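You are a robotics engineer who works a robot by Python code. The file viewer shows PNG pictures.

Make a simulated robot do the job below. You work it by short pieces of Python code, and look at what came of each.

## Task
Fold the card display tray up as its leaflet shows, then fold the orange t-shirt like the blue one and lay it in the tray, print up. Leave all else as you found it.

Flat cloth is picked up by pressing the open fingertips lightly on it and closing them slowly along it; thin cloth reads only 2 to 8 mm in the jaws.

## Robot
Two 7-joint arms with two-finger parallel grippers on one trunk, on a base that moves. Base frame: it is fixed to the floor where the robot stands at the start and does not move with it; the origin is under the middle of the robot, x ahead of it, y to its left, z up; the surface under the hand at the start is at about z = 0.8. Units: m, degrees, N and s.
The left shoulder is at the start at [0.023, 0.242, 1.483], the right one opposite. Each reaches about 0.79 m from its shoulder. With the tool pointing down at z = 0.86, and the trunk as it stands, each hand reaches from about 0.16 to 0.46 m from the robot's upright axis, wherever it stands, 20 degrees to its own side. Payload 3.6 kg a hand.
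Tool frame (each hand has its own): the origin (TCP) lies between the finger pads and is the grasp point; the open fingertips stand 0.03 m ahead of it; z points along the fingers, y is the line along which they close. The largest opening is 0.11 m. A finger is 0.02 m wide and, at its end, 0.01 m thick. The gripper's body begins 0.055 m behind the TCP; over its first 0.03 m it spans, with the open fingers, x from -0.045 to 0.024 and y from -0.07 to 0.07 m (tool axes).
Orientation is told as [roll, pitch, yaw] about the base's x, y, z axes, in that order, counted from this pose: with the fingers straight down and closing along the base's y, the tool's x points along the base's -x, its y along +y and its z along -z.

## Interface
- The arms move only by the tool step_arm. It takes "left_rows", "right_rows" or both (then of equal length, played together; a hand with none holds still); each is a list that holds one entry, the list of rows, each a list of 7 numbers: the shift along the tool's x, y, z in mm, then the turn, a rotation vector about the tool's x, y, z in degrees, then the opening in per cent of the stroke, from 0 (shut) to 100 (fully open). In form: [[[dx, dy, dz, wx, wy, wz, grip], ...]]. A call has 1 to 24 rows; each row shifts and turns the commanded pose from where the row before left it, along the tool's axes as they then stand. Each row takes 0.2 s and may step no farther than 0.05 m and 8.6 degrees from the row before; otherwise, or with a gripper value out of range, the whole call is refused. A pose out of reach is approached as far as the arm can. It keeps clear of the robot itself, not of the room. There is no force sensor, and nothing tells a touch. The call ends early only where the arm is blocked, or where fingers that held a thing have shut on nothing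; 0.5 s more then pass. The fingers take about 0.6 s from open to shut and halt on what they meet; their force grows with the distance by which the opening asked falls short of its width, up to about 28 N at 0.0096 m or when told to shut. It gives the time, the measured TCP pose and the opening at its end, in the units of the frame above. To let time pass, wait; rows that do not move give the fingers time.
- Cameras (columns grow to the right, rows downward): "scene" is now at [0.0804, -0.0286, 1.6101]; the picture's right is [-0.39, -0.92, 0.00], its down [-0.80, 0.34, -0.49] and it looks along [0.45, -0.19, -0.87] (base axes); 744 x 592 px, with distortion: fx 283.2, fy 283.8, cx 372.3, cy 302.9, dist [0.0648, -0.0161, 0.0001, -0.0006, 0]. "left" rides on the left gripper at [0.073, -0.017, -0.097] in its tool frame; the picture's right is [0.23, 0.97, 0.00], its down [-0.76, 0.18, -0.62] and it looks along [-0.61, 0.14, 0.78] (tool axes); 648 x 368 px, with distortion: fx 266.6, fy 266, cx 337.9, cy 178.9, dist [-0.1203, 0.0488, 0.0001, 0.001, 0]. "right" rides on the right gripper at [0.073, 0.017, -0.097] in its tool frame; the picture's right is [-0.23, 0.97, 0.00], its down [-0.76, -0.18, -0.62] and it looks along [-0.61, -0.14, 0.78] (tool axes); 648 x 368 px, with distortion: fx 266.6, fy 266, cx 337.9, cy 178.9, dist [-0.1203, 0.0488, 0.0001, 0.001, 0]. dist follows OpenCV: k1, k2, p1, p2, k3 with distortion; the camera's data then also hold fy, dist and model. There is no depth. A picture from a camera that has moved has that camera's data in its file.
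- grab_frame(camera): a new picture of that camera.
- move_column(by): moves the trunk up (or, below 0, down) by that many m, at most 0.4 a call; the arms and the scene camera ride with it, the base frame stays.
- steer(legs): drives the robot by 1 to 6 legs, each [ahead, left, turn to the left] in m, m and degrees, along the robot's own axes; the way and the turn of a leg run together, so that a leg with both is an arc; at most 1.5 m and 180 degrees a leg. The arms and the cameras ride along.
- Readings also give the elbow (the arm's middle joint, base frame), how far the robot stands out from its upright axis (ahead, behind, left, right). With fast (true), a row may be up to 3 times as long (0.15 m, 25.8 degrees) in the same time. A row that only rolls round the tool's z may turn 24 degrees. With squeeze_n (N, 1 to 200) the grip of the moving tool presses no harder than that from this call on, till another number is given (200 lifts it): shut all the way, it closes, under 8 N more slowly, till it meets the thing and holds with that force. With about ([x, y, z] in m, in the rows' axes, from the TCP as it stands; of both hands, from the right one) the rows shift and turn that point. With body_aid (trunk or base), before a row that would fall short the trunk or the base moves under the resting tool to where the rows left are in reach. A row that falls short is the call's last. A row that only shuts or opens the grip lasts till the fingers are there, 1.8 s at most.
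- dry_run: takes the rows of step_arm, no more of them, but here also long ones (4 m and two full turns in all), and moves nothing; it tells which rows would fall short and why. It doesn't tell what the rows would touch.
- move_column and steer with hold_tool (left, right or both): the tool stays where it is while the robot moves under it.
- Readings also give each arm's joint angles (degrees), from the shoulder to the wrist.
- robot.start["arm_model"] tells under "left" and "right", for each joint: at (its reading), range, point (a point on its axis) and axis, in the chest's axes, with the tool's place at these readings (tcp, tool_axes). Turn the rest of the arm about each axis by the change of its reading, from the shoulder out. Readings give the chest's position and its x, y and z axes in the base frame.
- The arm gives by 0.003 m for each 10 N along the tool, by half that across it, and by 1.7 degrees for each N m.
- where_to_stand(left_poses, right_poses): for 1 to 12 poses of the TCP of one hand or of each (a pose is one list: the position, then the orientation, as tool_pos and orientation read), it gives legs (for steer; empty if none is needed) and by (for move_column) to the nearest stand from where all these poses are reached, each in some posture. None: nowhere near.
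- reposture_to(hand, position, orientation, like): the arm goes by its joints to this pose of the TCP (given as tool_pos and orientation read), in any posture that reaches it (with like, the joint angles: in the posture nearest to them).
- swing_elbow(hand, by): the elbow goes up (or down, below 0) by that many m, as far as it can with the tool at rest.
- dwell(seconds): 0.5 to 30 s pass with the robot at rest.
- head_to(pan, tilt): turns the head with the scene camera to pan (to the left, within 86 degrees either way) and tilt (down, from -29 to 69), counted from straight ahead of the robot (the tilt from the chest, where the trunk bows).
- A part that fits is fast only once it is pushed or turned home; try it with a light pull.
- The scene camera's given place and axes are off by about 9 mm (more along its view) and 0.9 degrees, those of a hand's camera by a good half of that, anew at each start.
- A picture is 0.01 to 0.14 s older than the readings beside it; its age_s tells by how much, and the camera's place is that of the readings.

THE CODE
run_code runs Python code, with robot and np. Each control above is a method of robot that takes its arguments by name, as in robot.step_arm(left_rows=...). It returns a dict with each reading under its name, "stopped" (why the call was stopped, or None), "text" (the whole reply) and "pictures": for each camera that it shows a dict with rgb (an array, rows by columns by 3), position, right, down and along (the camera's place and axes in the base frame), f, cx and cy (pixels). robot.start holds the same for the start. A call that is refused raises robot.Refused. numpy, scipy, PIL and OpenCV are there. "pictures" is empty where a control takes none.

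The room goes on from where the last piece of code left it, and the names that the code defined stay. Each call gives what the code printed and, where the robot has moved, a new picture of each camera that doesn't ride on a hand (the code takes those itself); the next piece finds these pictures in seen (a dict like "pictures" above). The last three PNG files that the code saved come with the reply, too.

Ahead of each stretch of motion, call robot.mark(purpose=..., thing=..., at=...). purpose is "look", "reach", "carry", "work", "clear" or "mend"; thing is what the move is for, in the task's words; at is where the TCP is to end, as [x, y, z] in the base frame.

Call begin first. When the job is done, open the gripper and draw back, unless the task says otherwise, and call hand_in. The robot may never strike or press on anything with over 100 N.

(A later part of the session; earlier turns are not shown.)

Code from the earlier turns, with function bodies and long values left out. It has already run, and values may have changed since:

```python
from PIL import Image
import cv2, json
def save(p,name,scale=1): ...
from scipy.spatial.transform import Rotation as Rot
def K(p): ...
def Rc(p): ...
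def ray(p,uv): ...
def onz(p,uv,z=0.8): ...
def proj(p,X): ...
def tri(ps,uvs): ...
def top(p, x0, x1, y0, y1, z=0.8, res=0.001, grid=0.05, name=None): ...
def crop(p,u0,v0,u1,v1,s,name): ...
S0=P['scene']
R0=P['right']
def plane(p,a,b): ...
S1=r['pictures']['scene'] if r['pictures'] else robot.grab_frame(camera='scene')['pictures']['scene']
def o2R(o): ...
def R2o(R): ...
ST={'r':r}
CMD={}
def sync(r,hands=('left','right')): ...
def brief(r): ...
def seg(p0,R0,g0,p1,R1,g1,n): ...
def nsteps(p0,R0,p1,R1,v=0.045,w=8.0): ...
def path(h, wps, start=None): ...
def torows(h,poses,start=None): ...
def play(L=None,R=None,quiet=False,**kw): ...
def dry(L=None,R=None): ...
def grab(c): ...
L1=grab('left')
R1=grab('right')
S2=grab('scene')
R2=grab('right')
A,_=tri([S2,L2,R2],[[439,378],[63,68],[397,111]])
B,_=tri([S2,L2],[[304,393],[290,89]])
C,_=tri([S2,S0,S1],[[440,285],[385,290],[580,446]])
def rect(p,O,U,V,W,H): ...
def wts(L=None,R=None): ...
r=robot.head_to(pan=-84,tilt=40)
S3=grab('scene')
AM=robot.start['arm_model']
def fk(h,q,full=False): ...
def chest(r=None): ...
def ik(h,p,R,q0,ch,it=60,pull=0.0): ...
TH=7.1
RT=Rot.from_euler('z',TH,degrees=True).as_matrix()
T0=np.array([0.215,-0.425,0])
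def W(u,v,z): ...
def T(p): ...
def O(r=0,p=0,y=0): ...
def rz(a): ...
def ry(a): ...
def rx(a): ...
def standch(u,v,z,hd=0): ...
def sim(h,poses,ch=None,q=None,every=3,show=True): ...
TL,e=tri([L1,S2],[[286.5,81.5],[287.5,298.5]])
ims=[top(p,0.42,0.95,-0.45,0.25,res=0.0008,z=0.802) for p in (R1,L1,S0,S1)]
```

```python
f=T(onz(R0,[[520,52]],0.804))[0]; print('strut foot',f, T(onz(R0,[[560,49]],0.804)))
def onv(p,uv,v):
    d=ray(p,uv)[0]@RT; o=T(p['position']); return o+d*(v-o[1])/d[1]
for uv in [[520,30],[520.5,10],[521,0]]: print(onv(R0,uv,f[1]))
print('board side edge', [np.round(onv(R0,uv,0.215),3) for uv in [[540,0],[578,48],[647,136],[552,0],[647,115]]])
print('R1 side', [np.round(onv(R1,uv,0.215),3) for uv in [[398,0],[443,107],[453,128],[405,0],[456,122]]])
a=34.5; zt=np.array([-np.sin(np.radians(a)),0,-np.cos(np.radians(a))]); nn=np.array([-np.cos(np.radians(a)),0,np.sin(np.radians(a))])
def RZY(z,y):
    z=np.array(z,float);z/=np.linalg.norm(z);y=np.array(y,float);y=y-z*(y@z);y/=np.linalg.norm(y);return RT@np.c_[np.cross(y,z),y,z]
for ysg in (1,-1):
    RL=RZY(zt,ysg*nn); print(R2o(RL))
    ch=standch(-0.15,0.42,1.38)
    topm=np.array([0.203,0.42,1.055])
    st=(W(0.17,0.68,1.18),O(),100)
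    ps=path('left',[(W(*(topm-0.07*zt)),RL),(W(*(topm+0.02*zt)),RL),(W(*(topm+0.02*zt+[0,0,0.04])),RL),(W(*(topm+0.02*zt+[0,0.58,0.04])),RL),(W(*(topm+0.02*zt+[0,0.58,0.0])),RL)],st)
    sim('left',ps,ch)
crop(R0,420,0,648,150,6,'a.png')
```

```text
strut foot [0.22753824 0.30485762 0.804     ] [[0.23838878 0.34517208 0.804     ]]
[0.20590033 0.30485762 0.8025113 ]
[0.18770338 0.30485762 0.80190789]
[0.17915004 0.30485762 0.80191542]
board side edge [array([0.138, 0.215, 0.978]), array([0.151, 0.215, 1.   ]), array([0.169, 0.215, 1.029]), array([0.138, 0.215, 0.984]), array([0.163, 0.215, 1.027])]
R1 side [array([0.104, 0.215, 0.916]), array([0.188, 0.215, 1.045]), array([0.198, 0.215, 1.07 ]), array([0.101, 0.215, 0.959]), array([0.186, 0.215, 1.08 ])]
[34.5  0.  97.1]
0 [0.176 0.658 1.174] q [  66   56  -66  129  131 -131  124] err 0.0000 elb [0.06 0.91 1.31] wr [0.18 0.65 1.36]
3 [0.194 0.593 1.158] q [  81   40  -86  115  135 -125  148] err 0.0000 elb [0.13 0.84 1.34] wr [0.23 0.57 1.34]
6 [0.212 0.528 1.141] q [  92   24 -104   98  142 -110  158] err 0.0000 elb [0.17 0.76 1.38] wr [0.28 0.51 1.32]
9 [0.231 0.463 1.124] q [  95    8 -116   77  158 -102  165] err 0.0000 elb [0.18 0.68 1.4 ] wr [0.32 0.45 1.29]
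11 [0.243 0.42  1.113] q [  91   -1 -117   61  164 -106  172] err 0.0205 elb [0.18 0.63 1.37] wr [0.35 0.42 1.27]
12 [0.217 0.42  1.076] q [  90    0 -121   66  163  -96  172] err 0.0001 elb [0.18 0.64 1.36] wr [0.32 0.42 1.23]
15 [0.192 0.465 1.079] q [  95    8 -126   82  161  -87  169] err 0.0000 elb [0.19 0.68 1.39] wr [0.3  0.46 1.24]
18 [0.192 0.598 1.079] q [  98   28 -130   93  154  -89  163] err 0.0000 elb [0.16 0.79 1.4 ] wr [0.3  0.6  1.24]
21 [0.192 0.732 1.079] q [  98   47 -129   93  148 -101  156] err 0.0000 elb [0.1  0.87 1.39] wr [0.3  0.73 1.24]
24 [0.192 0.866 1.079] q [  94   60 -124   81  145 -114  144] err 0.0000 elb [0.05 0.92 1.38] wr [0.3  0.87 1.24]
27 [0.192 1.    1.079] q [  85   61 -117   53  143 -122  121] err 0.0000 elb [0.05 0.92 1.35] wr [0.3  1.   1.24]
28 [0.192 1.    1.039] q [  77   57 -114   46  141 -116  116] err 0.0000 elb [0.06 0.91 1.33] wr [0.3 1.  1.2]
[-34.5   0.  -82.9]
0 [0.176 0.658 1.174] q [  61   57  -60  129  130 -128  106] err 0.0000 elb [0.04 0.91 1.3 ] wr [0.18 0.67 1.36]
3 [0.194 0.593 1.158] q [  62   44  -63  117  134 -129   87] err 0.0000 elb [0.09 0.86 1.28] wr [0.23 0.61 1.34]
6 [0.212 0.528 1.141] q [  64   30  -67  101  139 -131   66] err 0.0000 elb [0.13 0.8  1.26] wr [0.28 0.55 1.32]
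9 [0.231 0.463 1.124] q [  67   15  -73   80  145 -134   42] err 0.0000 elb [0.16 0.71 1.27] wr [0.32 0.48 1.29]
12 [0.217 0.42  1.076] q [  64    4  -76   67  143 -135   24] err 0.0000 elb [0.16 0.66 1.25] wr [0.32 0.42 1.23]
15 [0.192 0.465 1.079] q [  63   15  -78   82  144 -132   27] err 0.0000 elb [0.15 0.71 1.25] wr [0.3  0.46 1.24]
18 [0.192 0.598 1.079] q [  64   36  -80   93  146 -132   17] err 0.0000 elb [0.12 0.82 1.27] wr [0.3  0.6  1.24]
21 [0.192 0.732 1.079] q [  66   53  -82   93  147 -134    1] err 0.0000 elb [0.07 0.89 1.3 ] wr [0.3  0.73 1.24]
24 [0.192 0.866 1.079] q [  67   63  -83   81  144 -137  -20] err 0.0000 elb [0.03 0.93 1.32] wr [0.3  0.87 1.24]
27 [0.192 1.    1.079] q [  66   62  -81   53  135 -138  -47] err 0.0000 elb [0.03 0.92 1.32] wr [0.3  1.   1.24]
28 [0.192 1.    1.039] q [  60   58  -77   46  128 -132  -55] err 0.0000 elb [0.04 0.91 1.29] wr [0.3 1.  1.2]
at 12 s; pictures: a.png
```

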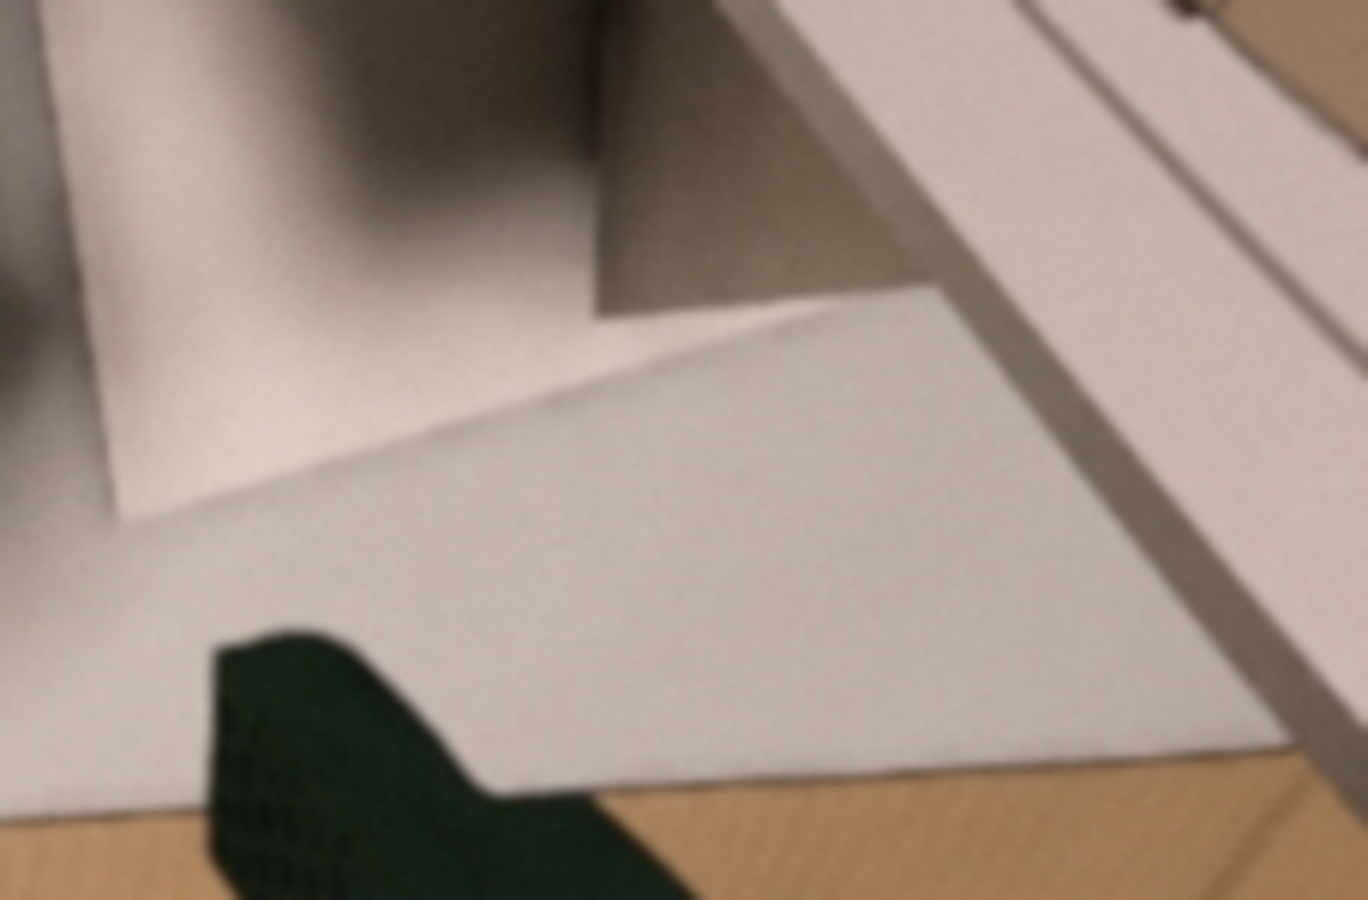

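```python
def drive_to(u,v,hd=0,**kw):
    x,y,h=ST['r']['robot x, y, heading']; tgt=W(u,v,0); dh=TH+hd-h
    d=rz(-(h+dh/2))@np.array([tgt[0]-x,tgt[1]-y,0]); s=np.sinc(np.radians(dh)/2/np.pi)
    r=robot.steer(legs=[[float(d[0]/s),float(d[1]/s),float(dh)]],**kw); sync(r)
    print('stopped',r['stopped'],'robot at',np.round(T([*r['robot x, y, heading'][:2],0]),3),'hd',round(r['robot x, y, heading'][2]-TH,1)); return r
def brief(r):
    print('stopped:',r['stopped'],'t',r['clock'],'chest',np.round(T(r['chest position']),3))
    for h in ('left','right'):
        e=(np.array(r[h+'_tool_pos'])-CMD[h][0])@RT; Rm=o2R(r[h+'_orientation'])
        print(' ',h,np.round(T(r[h+'_tool_pos']),4),np.round(R2o(RT.T@Rm),1),'w',r[h+'_width'],'err mm',np.round(e*1000,1),'deg %.1f'%np.degrees(Rot.from_matrix(Rm@CMD[h][1].T).magnitude()),'elb',np.round(T(r[h+'_elbow']),2),'q',np.round(r[h+'_joint angles']).astype(int))
RL=RZY(zt,-nn)
robot.mark(purpose='reach',thing='leaflet',at=list(W(*(topm-0.07*zt))))
r=robot.head_to(pan=0,tilt=55); ST['r']=r
r=drive_to(-0.15,0.42)
Lp=path('left',[(W(*(topm-0.07*zt+[0,0,0.1])),RL)])
Rp=path('right',[(W(0.25,0.06,1.15),O(),None,len(Lp))])
d=dry(Lp,Rp)
if 'every row' in d['text']:
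    play(Lp,Rp)
    r=robot.move_column(by=-0.1); sync(r); brief(r)
    L3=grab('left'); S4=grab('scene'); R3=grab('right'); save(L3,'a.png',2); save(S4,'b.png',2)
```

```text
stopped None robot at [-0.143  0.418  0.   ] hd -0.6
every row is in reach
stopped: None t 19.6 chest [-0.142  0.419  1.482]
  left [0.2414 0.4197 1.2134] [-34.4   0.1 -90.3] w 0.11 err mm [-1.2 -0.3  0.7] deg 0.3 elb [0.17 0.65 1.37] q [  68    4  -74   64  150 -142   29]
  right [0.2488 0.0589 1.1506] [0.1 0.1 0.1] w 0.11 err mm [-1.2 -1.1  0.6] deg 0.2 elb [-0.02  0.    1.24] q [ 19  34  -8 104 156 152 132]
stopped: None t 21.4 chest [-0.135  0.42   1.383]
  left [0.241  0.4198 1.1136] [-34.2   0.1 -90. ] w 0.11 err mm [0. 0. 0.] deg 0.0 elb [0.19 0.66 1.31] q [  79    6  -91   67  152 -123   16]
  right [0.2489 0.0599 1.052 ] [-0.1  0.   0. ] w 0.11 err mm [0. 0. 0.] deg 0.0 elb [-0.01  0.03  1.13] q [ 18  29  -3 106 138 164 116]
at 21 s; pictures: scene, a.png, b.png
```

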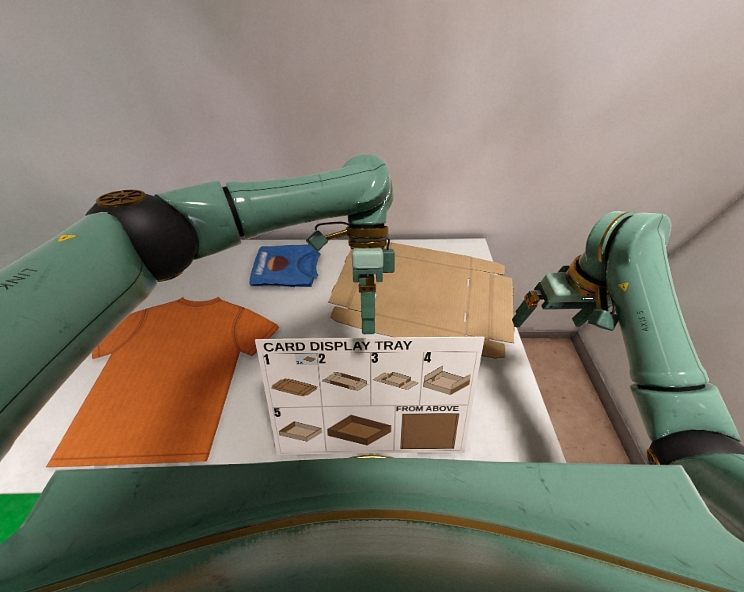

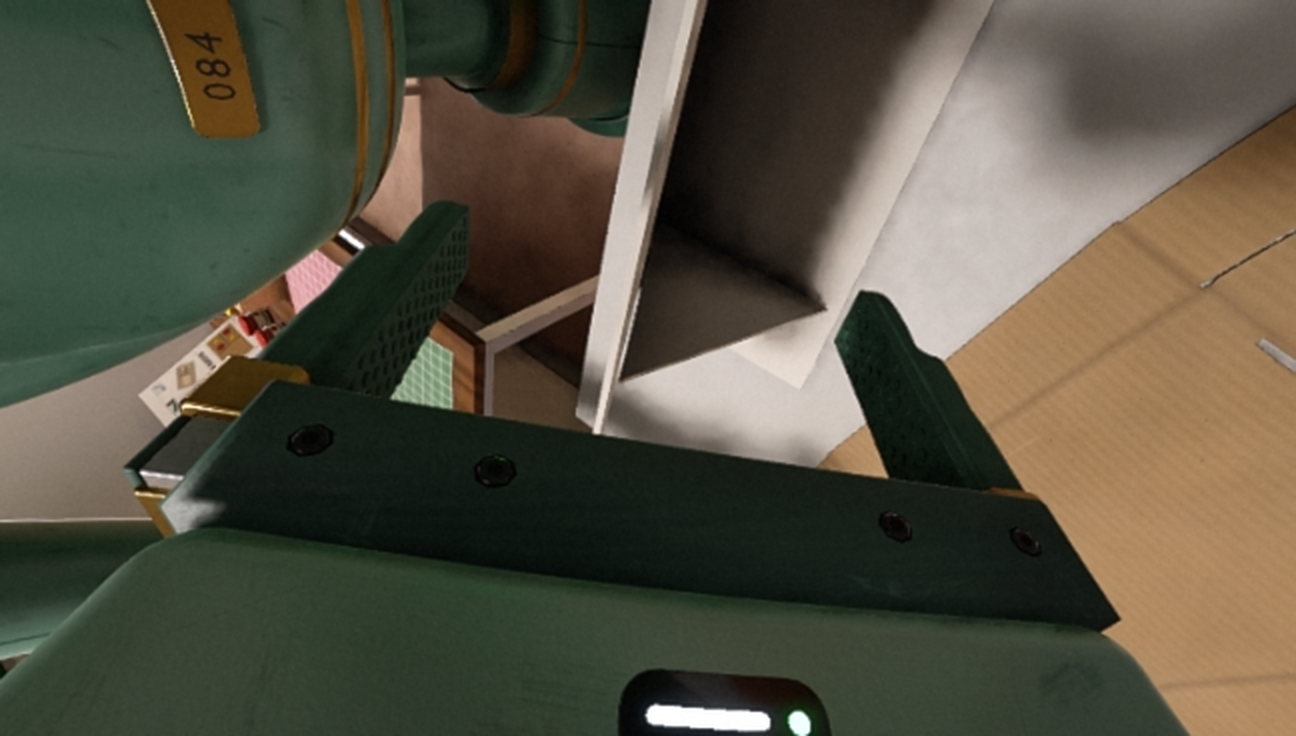

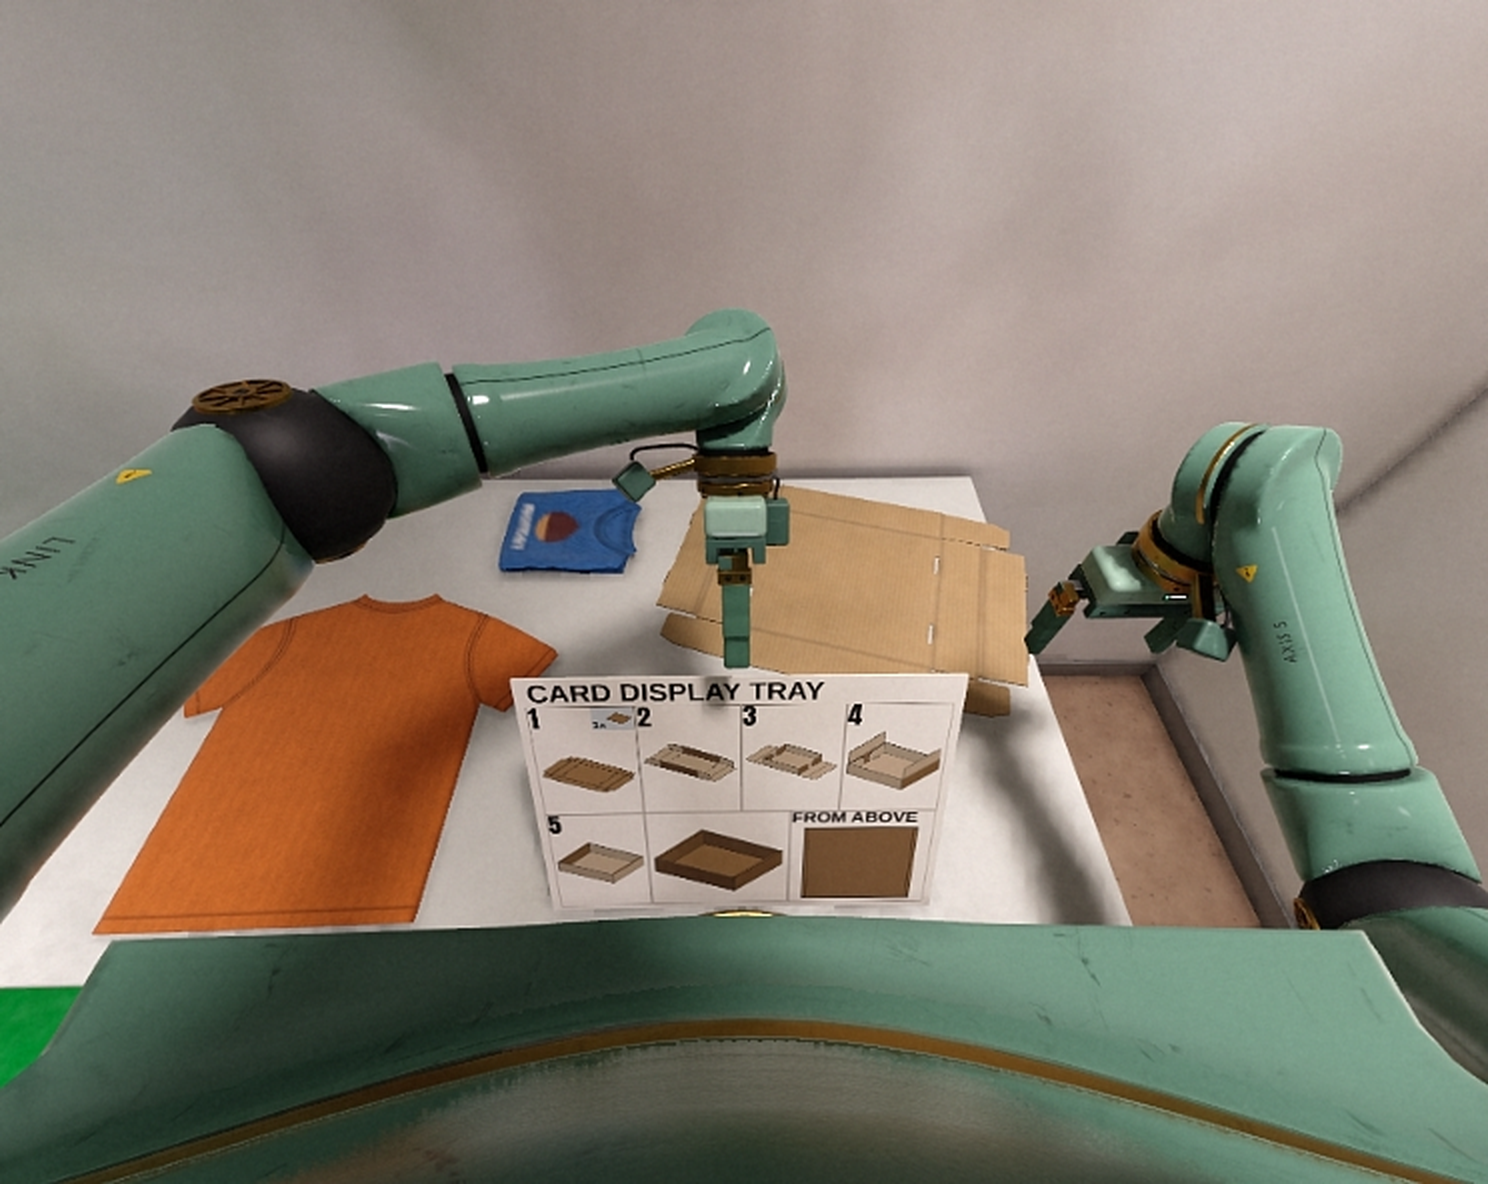

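```python
def toolcam(p,pos,R):
    q=dict(p); q['position']=R.T@(np.array(p['position'])-pos)
    for k in ('right','down','along'): q[k]=R.T@np.array(p[k])
    return q
r=ST['r']
cl=toolcam(L3,np.array(r['left_tool_pos']),o2R(r['left_orientation'])); cr=toolcam(R3,np.array(r['right_tool_pos']),o2R(r['right_orientation']))
print(cl['position'],cr['position'])
def overlay(p,pts,name,s=3,lines=(),img=None,box=None):
    im=cv2.resize(p['rgb'] if img is None else img,None,fx=s,fy=s,interpolation=cv2.INTER_CUBIC)
    for L in lines:
        X=np.vstack([np.linspace(L[i],L[i+1],12) for i in range(len(L)-1)])
        uv=(proj(p,X)+0.5)*s-0.5
        for i in range(len(uv)-1):
            if uv[i].min()>-5000 and uv[i+1].min()>-5000: cv2.line(im,tuple(np.round(uv[i]).astype(int)),tuple(np.round(uv[i+1]).astype(int)),(0,255,255),1,cv2.LINE_AA)
    if len(pts):
        for u,v in (proj(p,pts)+0.5)*s-0.5: cv2.circle(im,(int(round(u)),int(round(v))),3,(255,0,0),-1)
    if box: im=im[box[1]*s:box[3]*s,box[0]*s:box[2]*s]
    if name: Image.fromarray(im).save(name)
    return im
def gam(im,g=0.55): return (255*(im/255.)**g).astype(np.uint8)
fl=[np.array([[0.01,sg*0.055,-0.04],[0.01,sg*0.055,0.03],[-0.01,sg*0.055,0.03],[-0.01,sg*0.055,-0.04]]) for sg in (1,-1)]+[np.array([[0.01,sg*0.055,0.03],[0.01,sg*0.065,0.03],[0.01,sg*0.065,0.01]]) for sg in (1,-1)]
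overlay(cl,[],'a.png',4,fl,gam(L3['rgb']),(120,70,540,290))
overlay(cr,[],'b.png',4,fl,gam(R2['rgb']),(120,70,600,300))
for uv in [[325,0],[288,207],[345,0],[353,0],[299,215],[311,95],[331,95]]:
    print(uv,np.round(onz(cl,[uv],0.07)[0],4))
print('TL',tri([L1,S4],[[286.5,81.5],[255.5,339]]), 'TR',tri([L3,S4],[[288,207],[484,337]]))
print(T(tri([L1,S4],[[286.5,81.5],[255.5,339]])[0]),T(tri([L3,S4],[[288,207],[484,337]])[0]))
```

```text
[ 0.07361789 -0.01697828 -0.09845285] [ 0.07342372  0.01713745 -0.09773006]
[325, 0] [ 0.0626 -0.0218  0.07  ]
[288, 207] [-0.0983 -0.0224  0.07  ]
[345, 0] [ 0.065  -0.0112  0.07  ]
[353, 0] [ 0.066 -0.007  0.07 ]
[299, 215] [-0.1062 -0.0115  0.07  ]
[311, 95] [ 0.0072 -0.0197  0.07  ]
[331, 95] [ 0.0101 -0.0069  0.07  ]
TL (array([0.33464525, 0.21856554, 1.06511447]), [0.0, 0.0]) TR (array([ 0.35798422, -0.1554915 ,  1.05452728]), [0.0392, 0.0392])
[0.19827345 0.6238423  1.06511447] [0.17519946 0.24976883 1.05452728]
at 21 s; pictures: a.png, b.png
```

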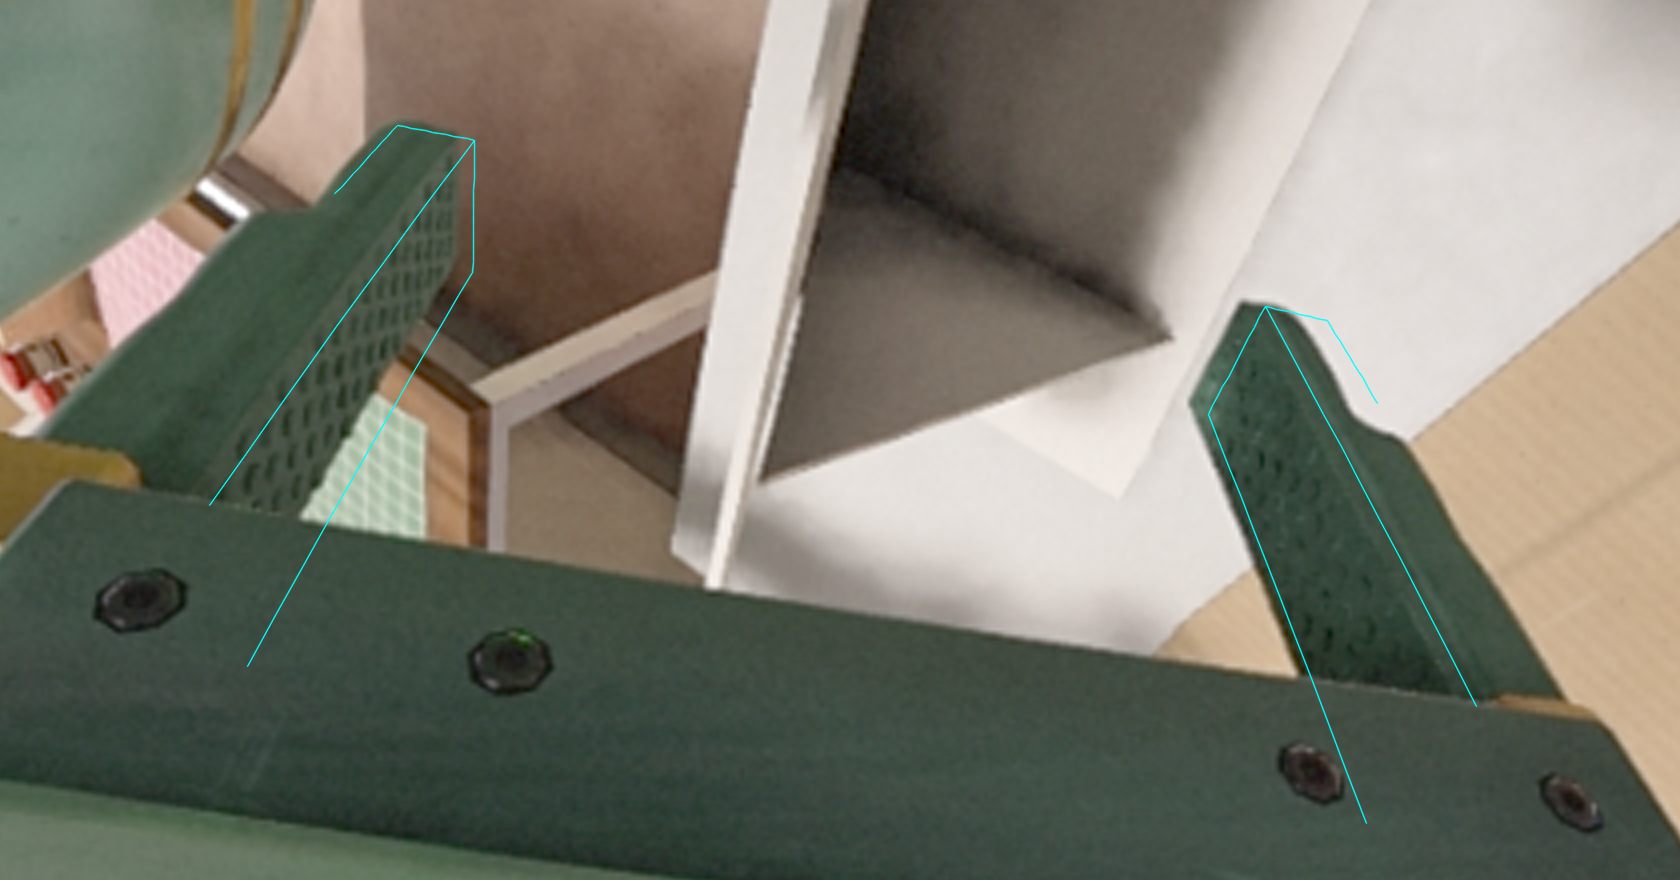

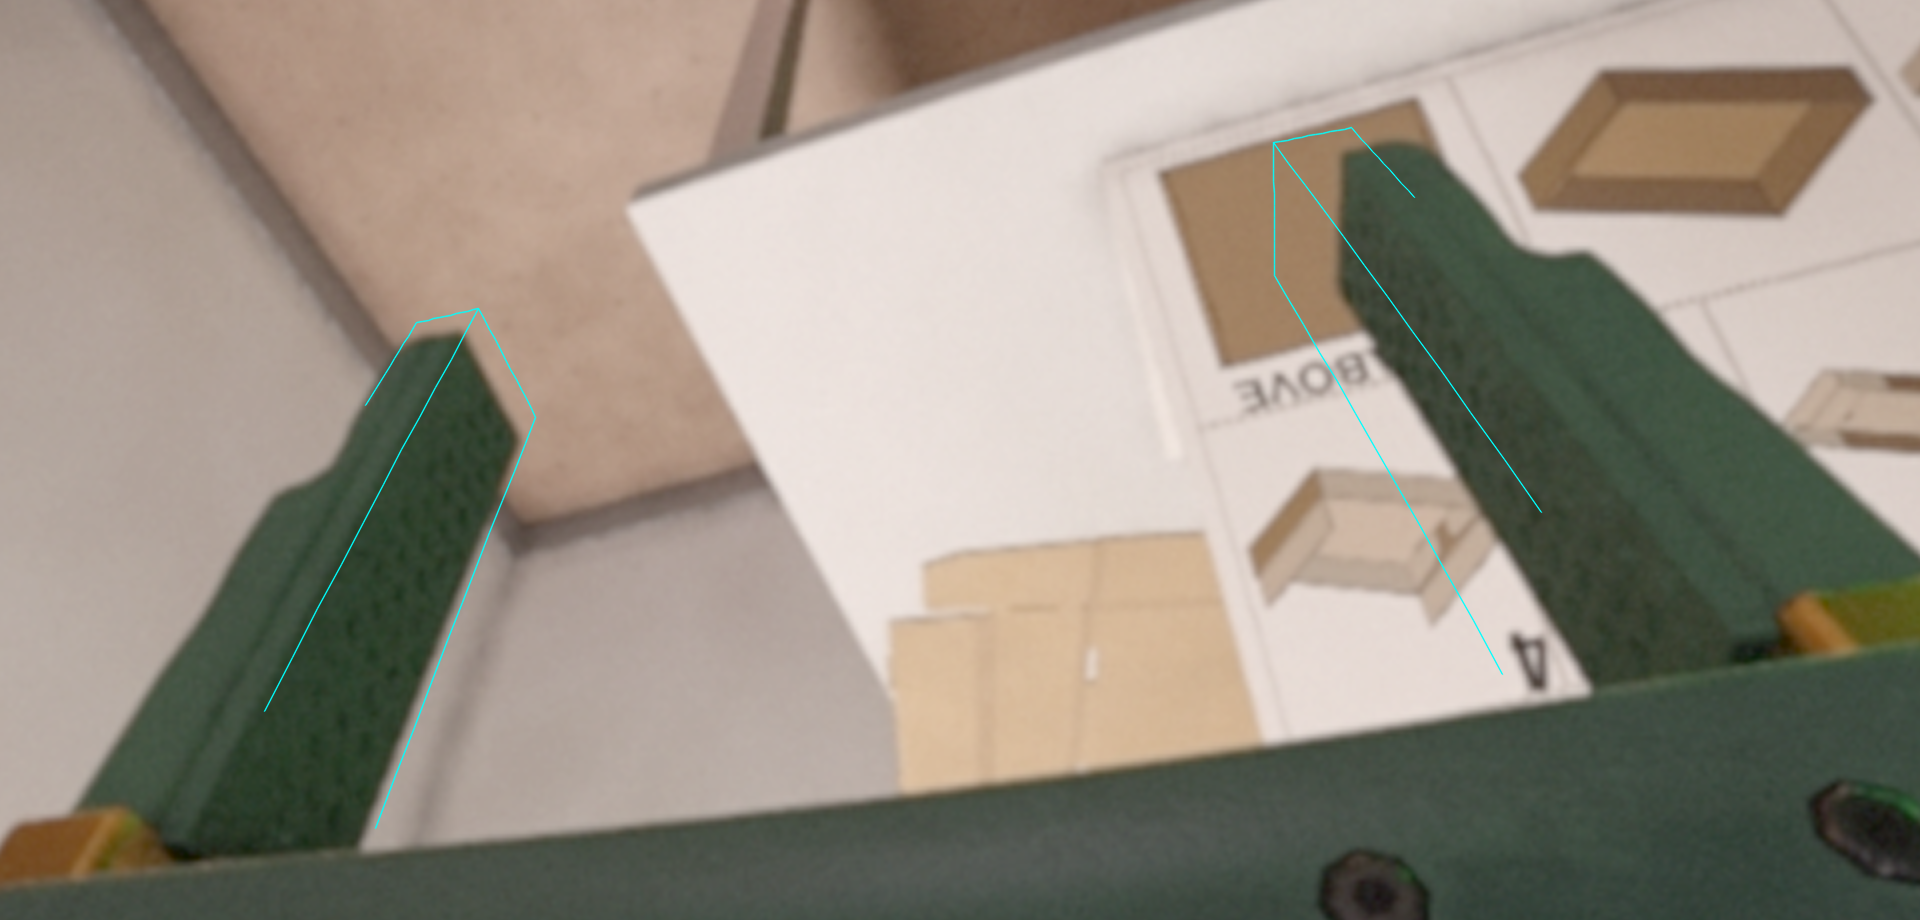

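```python
a=31.5; zt=np.array([-np.sin(np.radians(a)),0,-np.cos(np.radians(a))]); nn=np.array([-np.cos(np.radians(a)),0,np.sin(np.radians(a))])
RL=RZY(zt,-nn); topm=np.array([0.199,0.42,1.064]); LG=topm+0.022*zt
robot.mark(purpose='reach',thing='leaflet',at=list(W(*LG)))
play(path('left',[(W(*(topm-0.025*zt)),RL,60),(W(*LG),RL,35,0.03)])+[(W(*LG),RL,0)])
robot.mark(purpose='carry',thing='leaflet',at=list(W(*(LG+[0,0,0.006]))))
play(path('left',[(W(*(LG+[0,0,0.006])),RL,0,2)]))
L4=grab('left'); save(L4,'a.png',2)
```

```text
stopped: None t 22.8 chest [-0.135  0.42   1.383]
  left [0.1883 0.4202 1.0465] [-30.9  -0.2 -90.1] w 0.0029 err mm [0.8 0.2 1.3] deg 0.6 elb [0.18 0.68 1.26] q [  69   10  -91   80  134 -111   17]
  right [0.249  0.0601 1.0507] [-0.   0.1  0.1] w 0.11 err mm [ 0.1  0.2 -1.3] deg 0.2 elb [-0.01  0.03  1.13] q [ 18  29  -3 105 138 164 116]
stopped: None t 23.7 chest [-0.135  0.419  1.383]
  left [0.1878 0.4203 1.0498] [-31.5  -0.2 -90.1] w 0.0029 err mm [ 0.3  0.3 -1.4] deg 0.2 elb [0.18 0.68 1.26] q [  70   10  -91   80  136 -112   17]
  right [0.2492 0.0601 1.0506] [-0.   0.1  0.1] w 0.11 err mm [ 0.3  0.2 -1.4] deg 0.2 elb [-0.01  0.03  1.13] q [ 18  29  -3 105 138 164 116]
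at 24 s; pictures: scene, a.png
```

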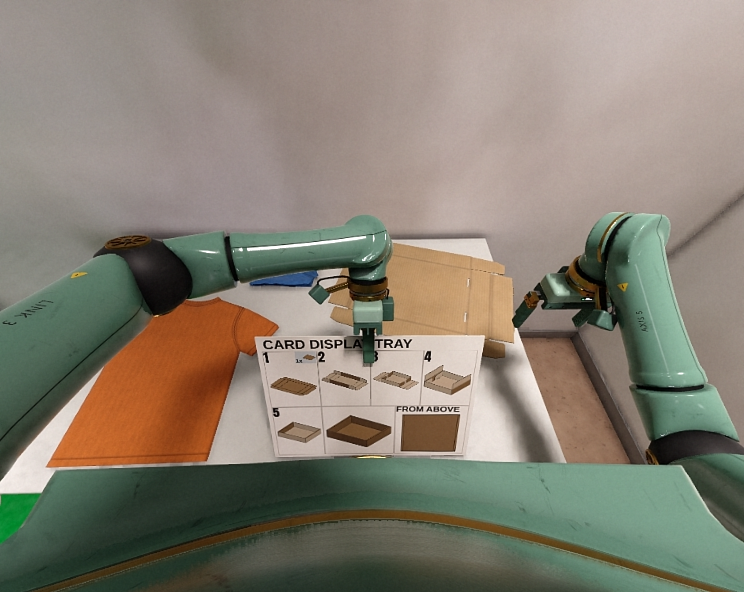

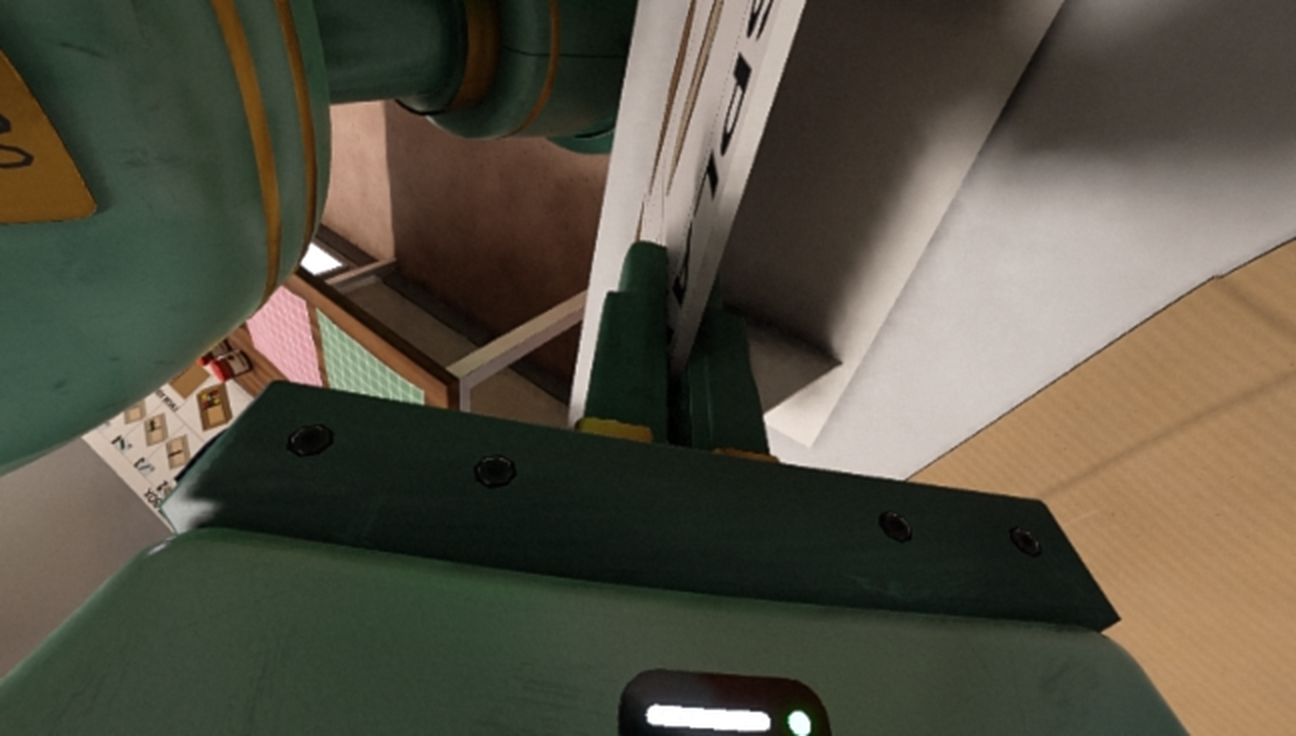

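```python
PK=LG+[0,0.60,0]
robot.mark(purpose='carry',thing='leaflet',at=list(W(*(PK+[0,0,0.003]))))
Lp=path('left',[(W(*(LG+[0,0.0,0.03])),RL,0,2),(W(*(LG+[0,0.02,0.045])),RL,0,1),(W(*(LG+[0,0.05,0.05])),RL,0,1)])
play(Lp)
S5=grab('scene'); L5=grab('left'); save(L5,'a.png',2)
Lp=path('left',[(W(*(PK+[0,-0.03,0.05])),RL,0,0.04),(W(*(PK+[0,0,0.03])),RL,0,2)])
dry(Lp)
```

```text
stopped: None t 24.9 chest [-0.135  0.42   1.383]
  left [0.188  0.4708 1.0952] [-31.5  -0.3 -90.1] w 0.0029 err mm [ 0.5  0.8 -0. ] deg 0.3 elb [0.18 0.74 1.3 ] q [  75   20  -91   92  142 -114   20]
  right [0.2493 0.0604 1.0505] [0.  0.2 0.1] w 0.11 err mm [ 0.4  0.5 -1.5] deg 0.2 elb [-0.01  0.03  1.13] q [ 18  29  -3 105 138 164 116]
every row is in reach
at 25 s; pictures: scene, a.png
```

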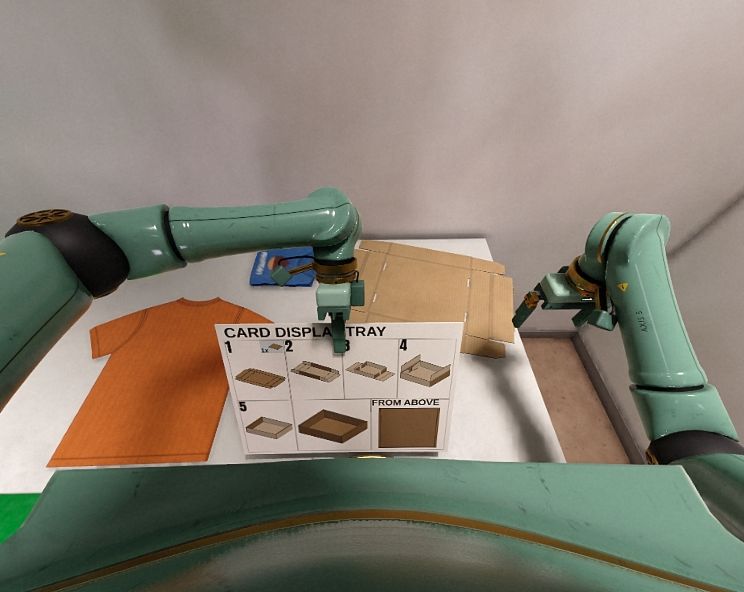

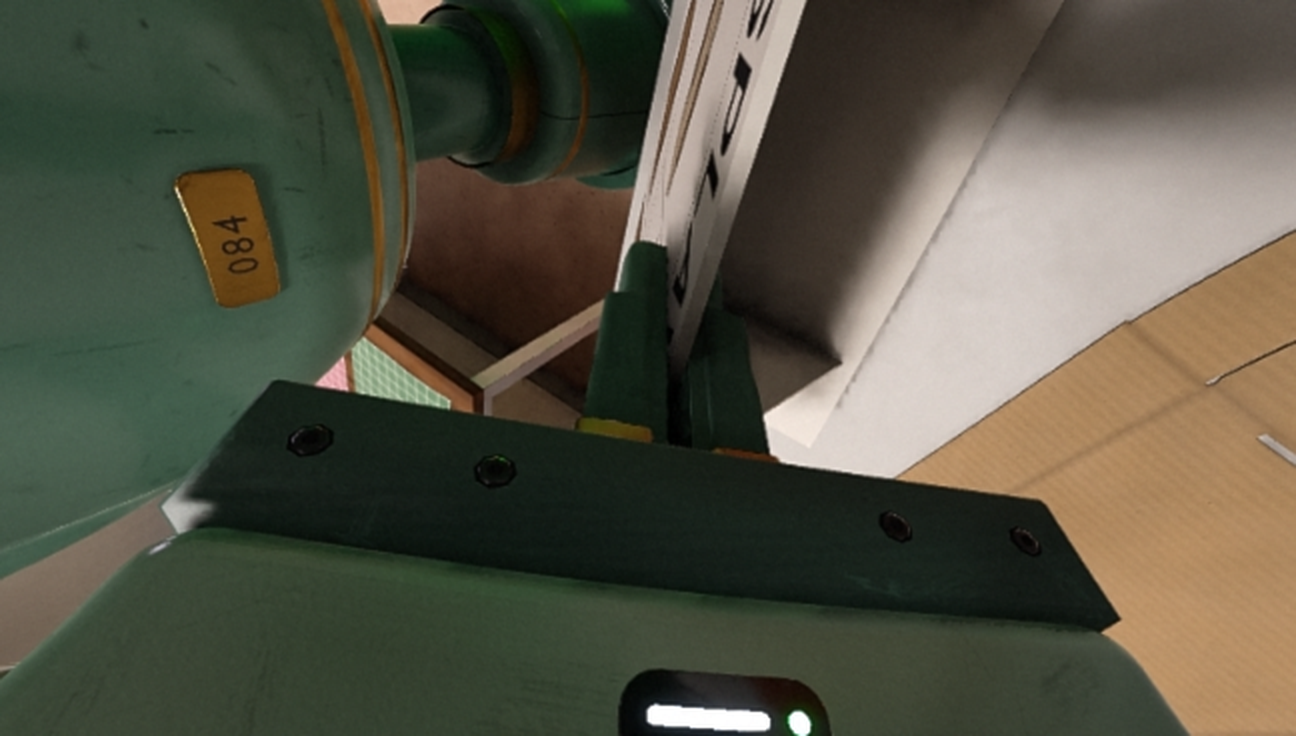

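```python
robot.mark(purpose='carry',thing='leaflet',at=list(W(*(PK+[0,0,0.003]))))
Lp=path('left',[(W(*(PK+[0,-0.03,0.05])),RL,0,0.04),(W(*(PK+[0,0,0.03])),RL,0,2),(W(*(PK+[0,0,0.012])),RL,0,2),(W(*(PK+[0,0,0.003])),RL,0,3)])
play(Lp)
L6=grab('left'); save(L6,'a.png',2); S6=grab('scene')
```

```text
stopped: None t 29.2 chest [-0.135  0.42   1.382]
  left [0.1884 1.0212 1.049 ] [-31.6  -0.3 -90.1] w 0.0029 err mm [0.9 1.2 0.8] deg 0.3 elb [0.03 0.93 1.31] q [  62   64  -79   51  128 -126  -59]
  right [0.2487 0.0601 1.0507] [-0.   0.1  0.1] w 0.11 err mm [-0.2  0.2 -1.3] deg 0.2 elb [-0.01  0.03  1.13] q [ 18  29  -3 106 138 164 116]
at 30 s; pictures: scene, a.png
```

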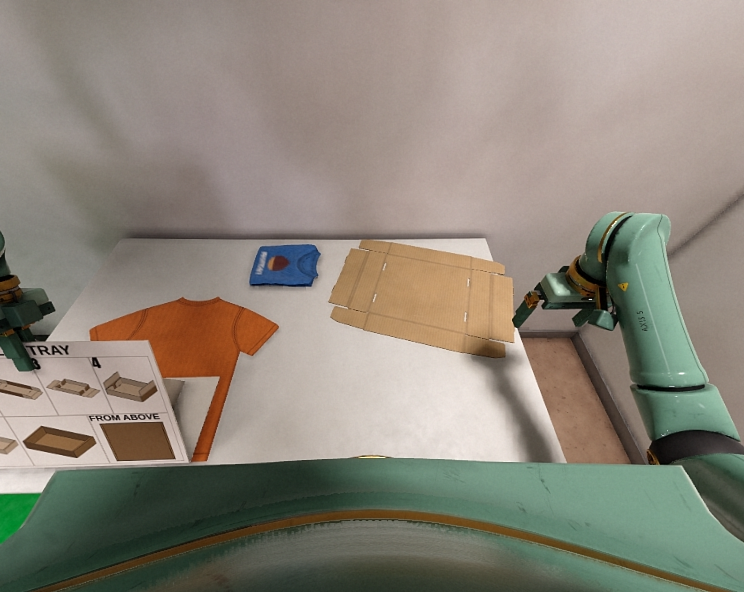

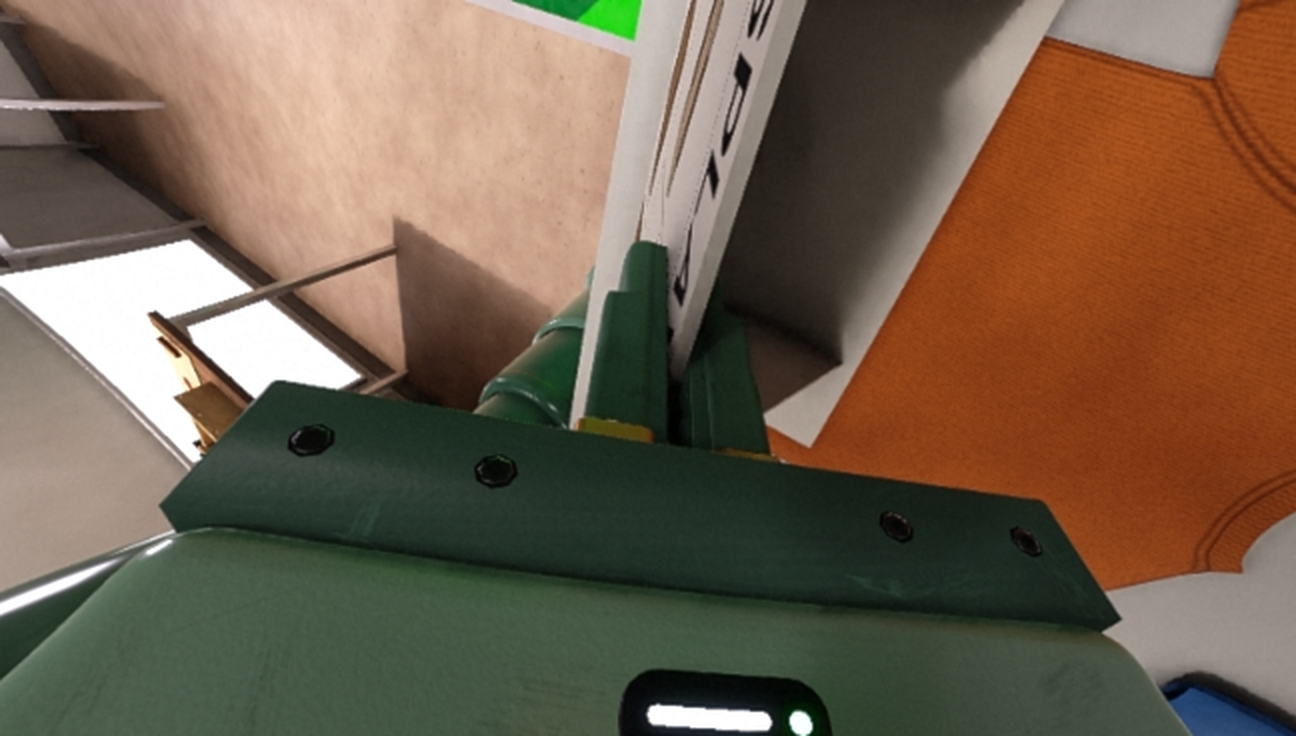

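```python
robot.mark(purpose='clear',thing='leaflet',at=list(W(*(PK-0.08*zt))))
Lp=[(CMD['left'][0],RL,30)]+path('left',[(W(*(PK+[0,0,0.003]-0.03*zt)),RL,40),(W(*(PK+[0,-0.02,0.003]-0.075*zt)),RL,45)],(CMD['left'][0],RL,30))
play(Lp,quiet=True)
Lp=path('left',[(W(0.24,0.93,1.145),O(-25,0,-80),50),(W(0.26,0.72,1.15),O(0,-10,-25),80),(W(0.28,0.62,1.14),O(0,-15,0),100)])
Rp=path('right',[(W(0.45,0.22,1.06),O(0,-20,-15),100,len(Lp))])
d=dry(Lp,Rp)
if 'every row' in d['text']:
    robot.mark(purpose='reach',thing='card display tray',at=list(W(0.45,0.22,0.90)))
    play(Lp,Rp)
    L7=grab('left');R7=grab('right');S7=grab('scene')
    r=robot.move_column(by=-0.16); sync(r); brief(r); print(r['chest axes'],r['trunk travel left (down, up)'])
    L8=grab('left');R8=grab('right');S8=grab('scene'); save(L8,'a.png',2); save(R8,'b.png',2); save(R7,'c.png',2)
```

```text
every row is in reach
stopped: None t 35.0 chest [-0.135  0.42   1.382]
  left [0.2807 0.6203 1.1387] [ -0.3 -14.6   0.1] w 0.1099 err mm [ 0.7  0.3 -1.3] deg 0.5 elb [0.11 0.88 1.34] q [ 81  50 -89 120  97 -99 101]
  right [0.4506 0.219  1.0584] [  0.  -20.1 -14.8] w 0.11 err mm [ 0.6 -1.  -1.6] deg 0.2 elb [0.11 0.23 1.17] q [ 42 -10   4  69 129 109 159]
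stopped: None t 37.6 chest [-0.104  0.42   1.222]
  left [0.2804 0.6207 0.9796] [ -0.3 -14.7   0.1] w 0.1099 err mm [0. 0. 0.] deg 0.0 elb [0.13 0.89 1.18] q [  85   53  -88  127   97 -101  107]
  right [0.4501 0.2187 0.8995] [  0.  -20.1 -14.9] w 0.11 err mm [0. 0. 0.] deg 0.0 elb [0.11 0.23 0.98] q [ 41 -10   1  80 126 117 154]
[[0.9866, 0.1136, -0.1174], [-0.1144, 0.9934, -0.0001], [0.1166, 0.0135, 0.9931]] [-0.336, 0.427]
at 38 s; pictures: scene, a.png, b.png, c.png
```

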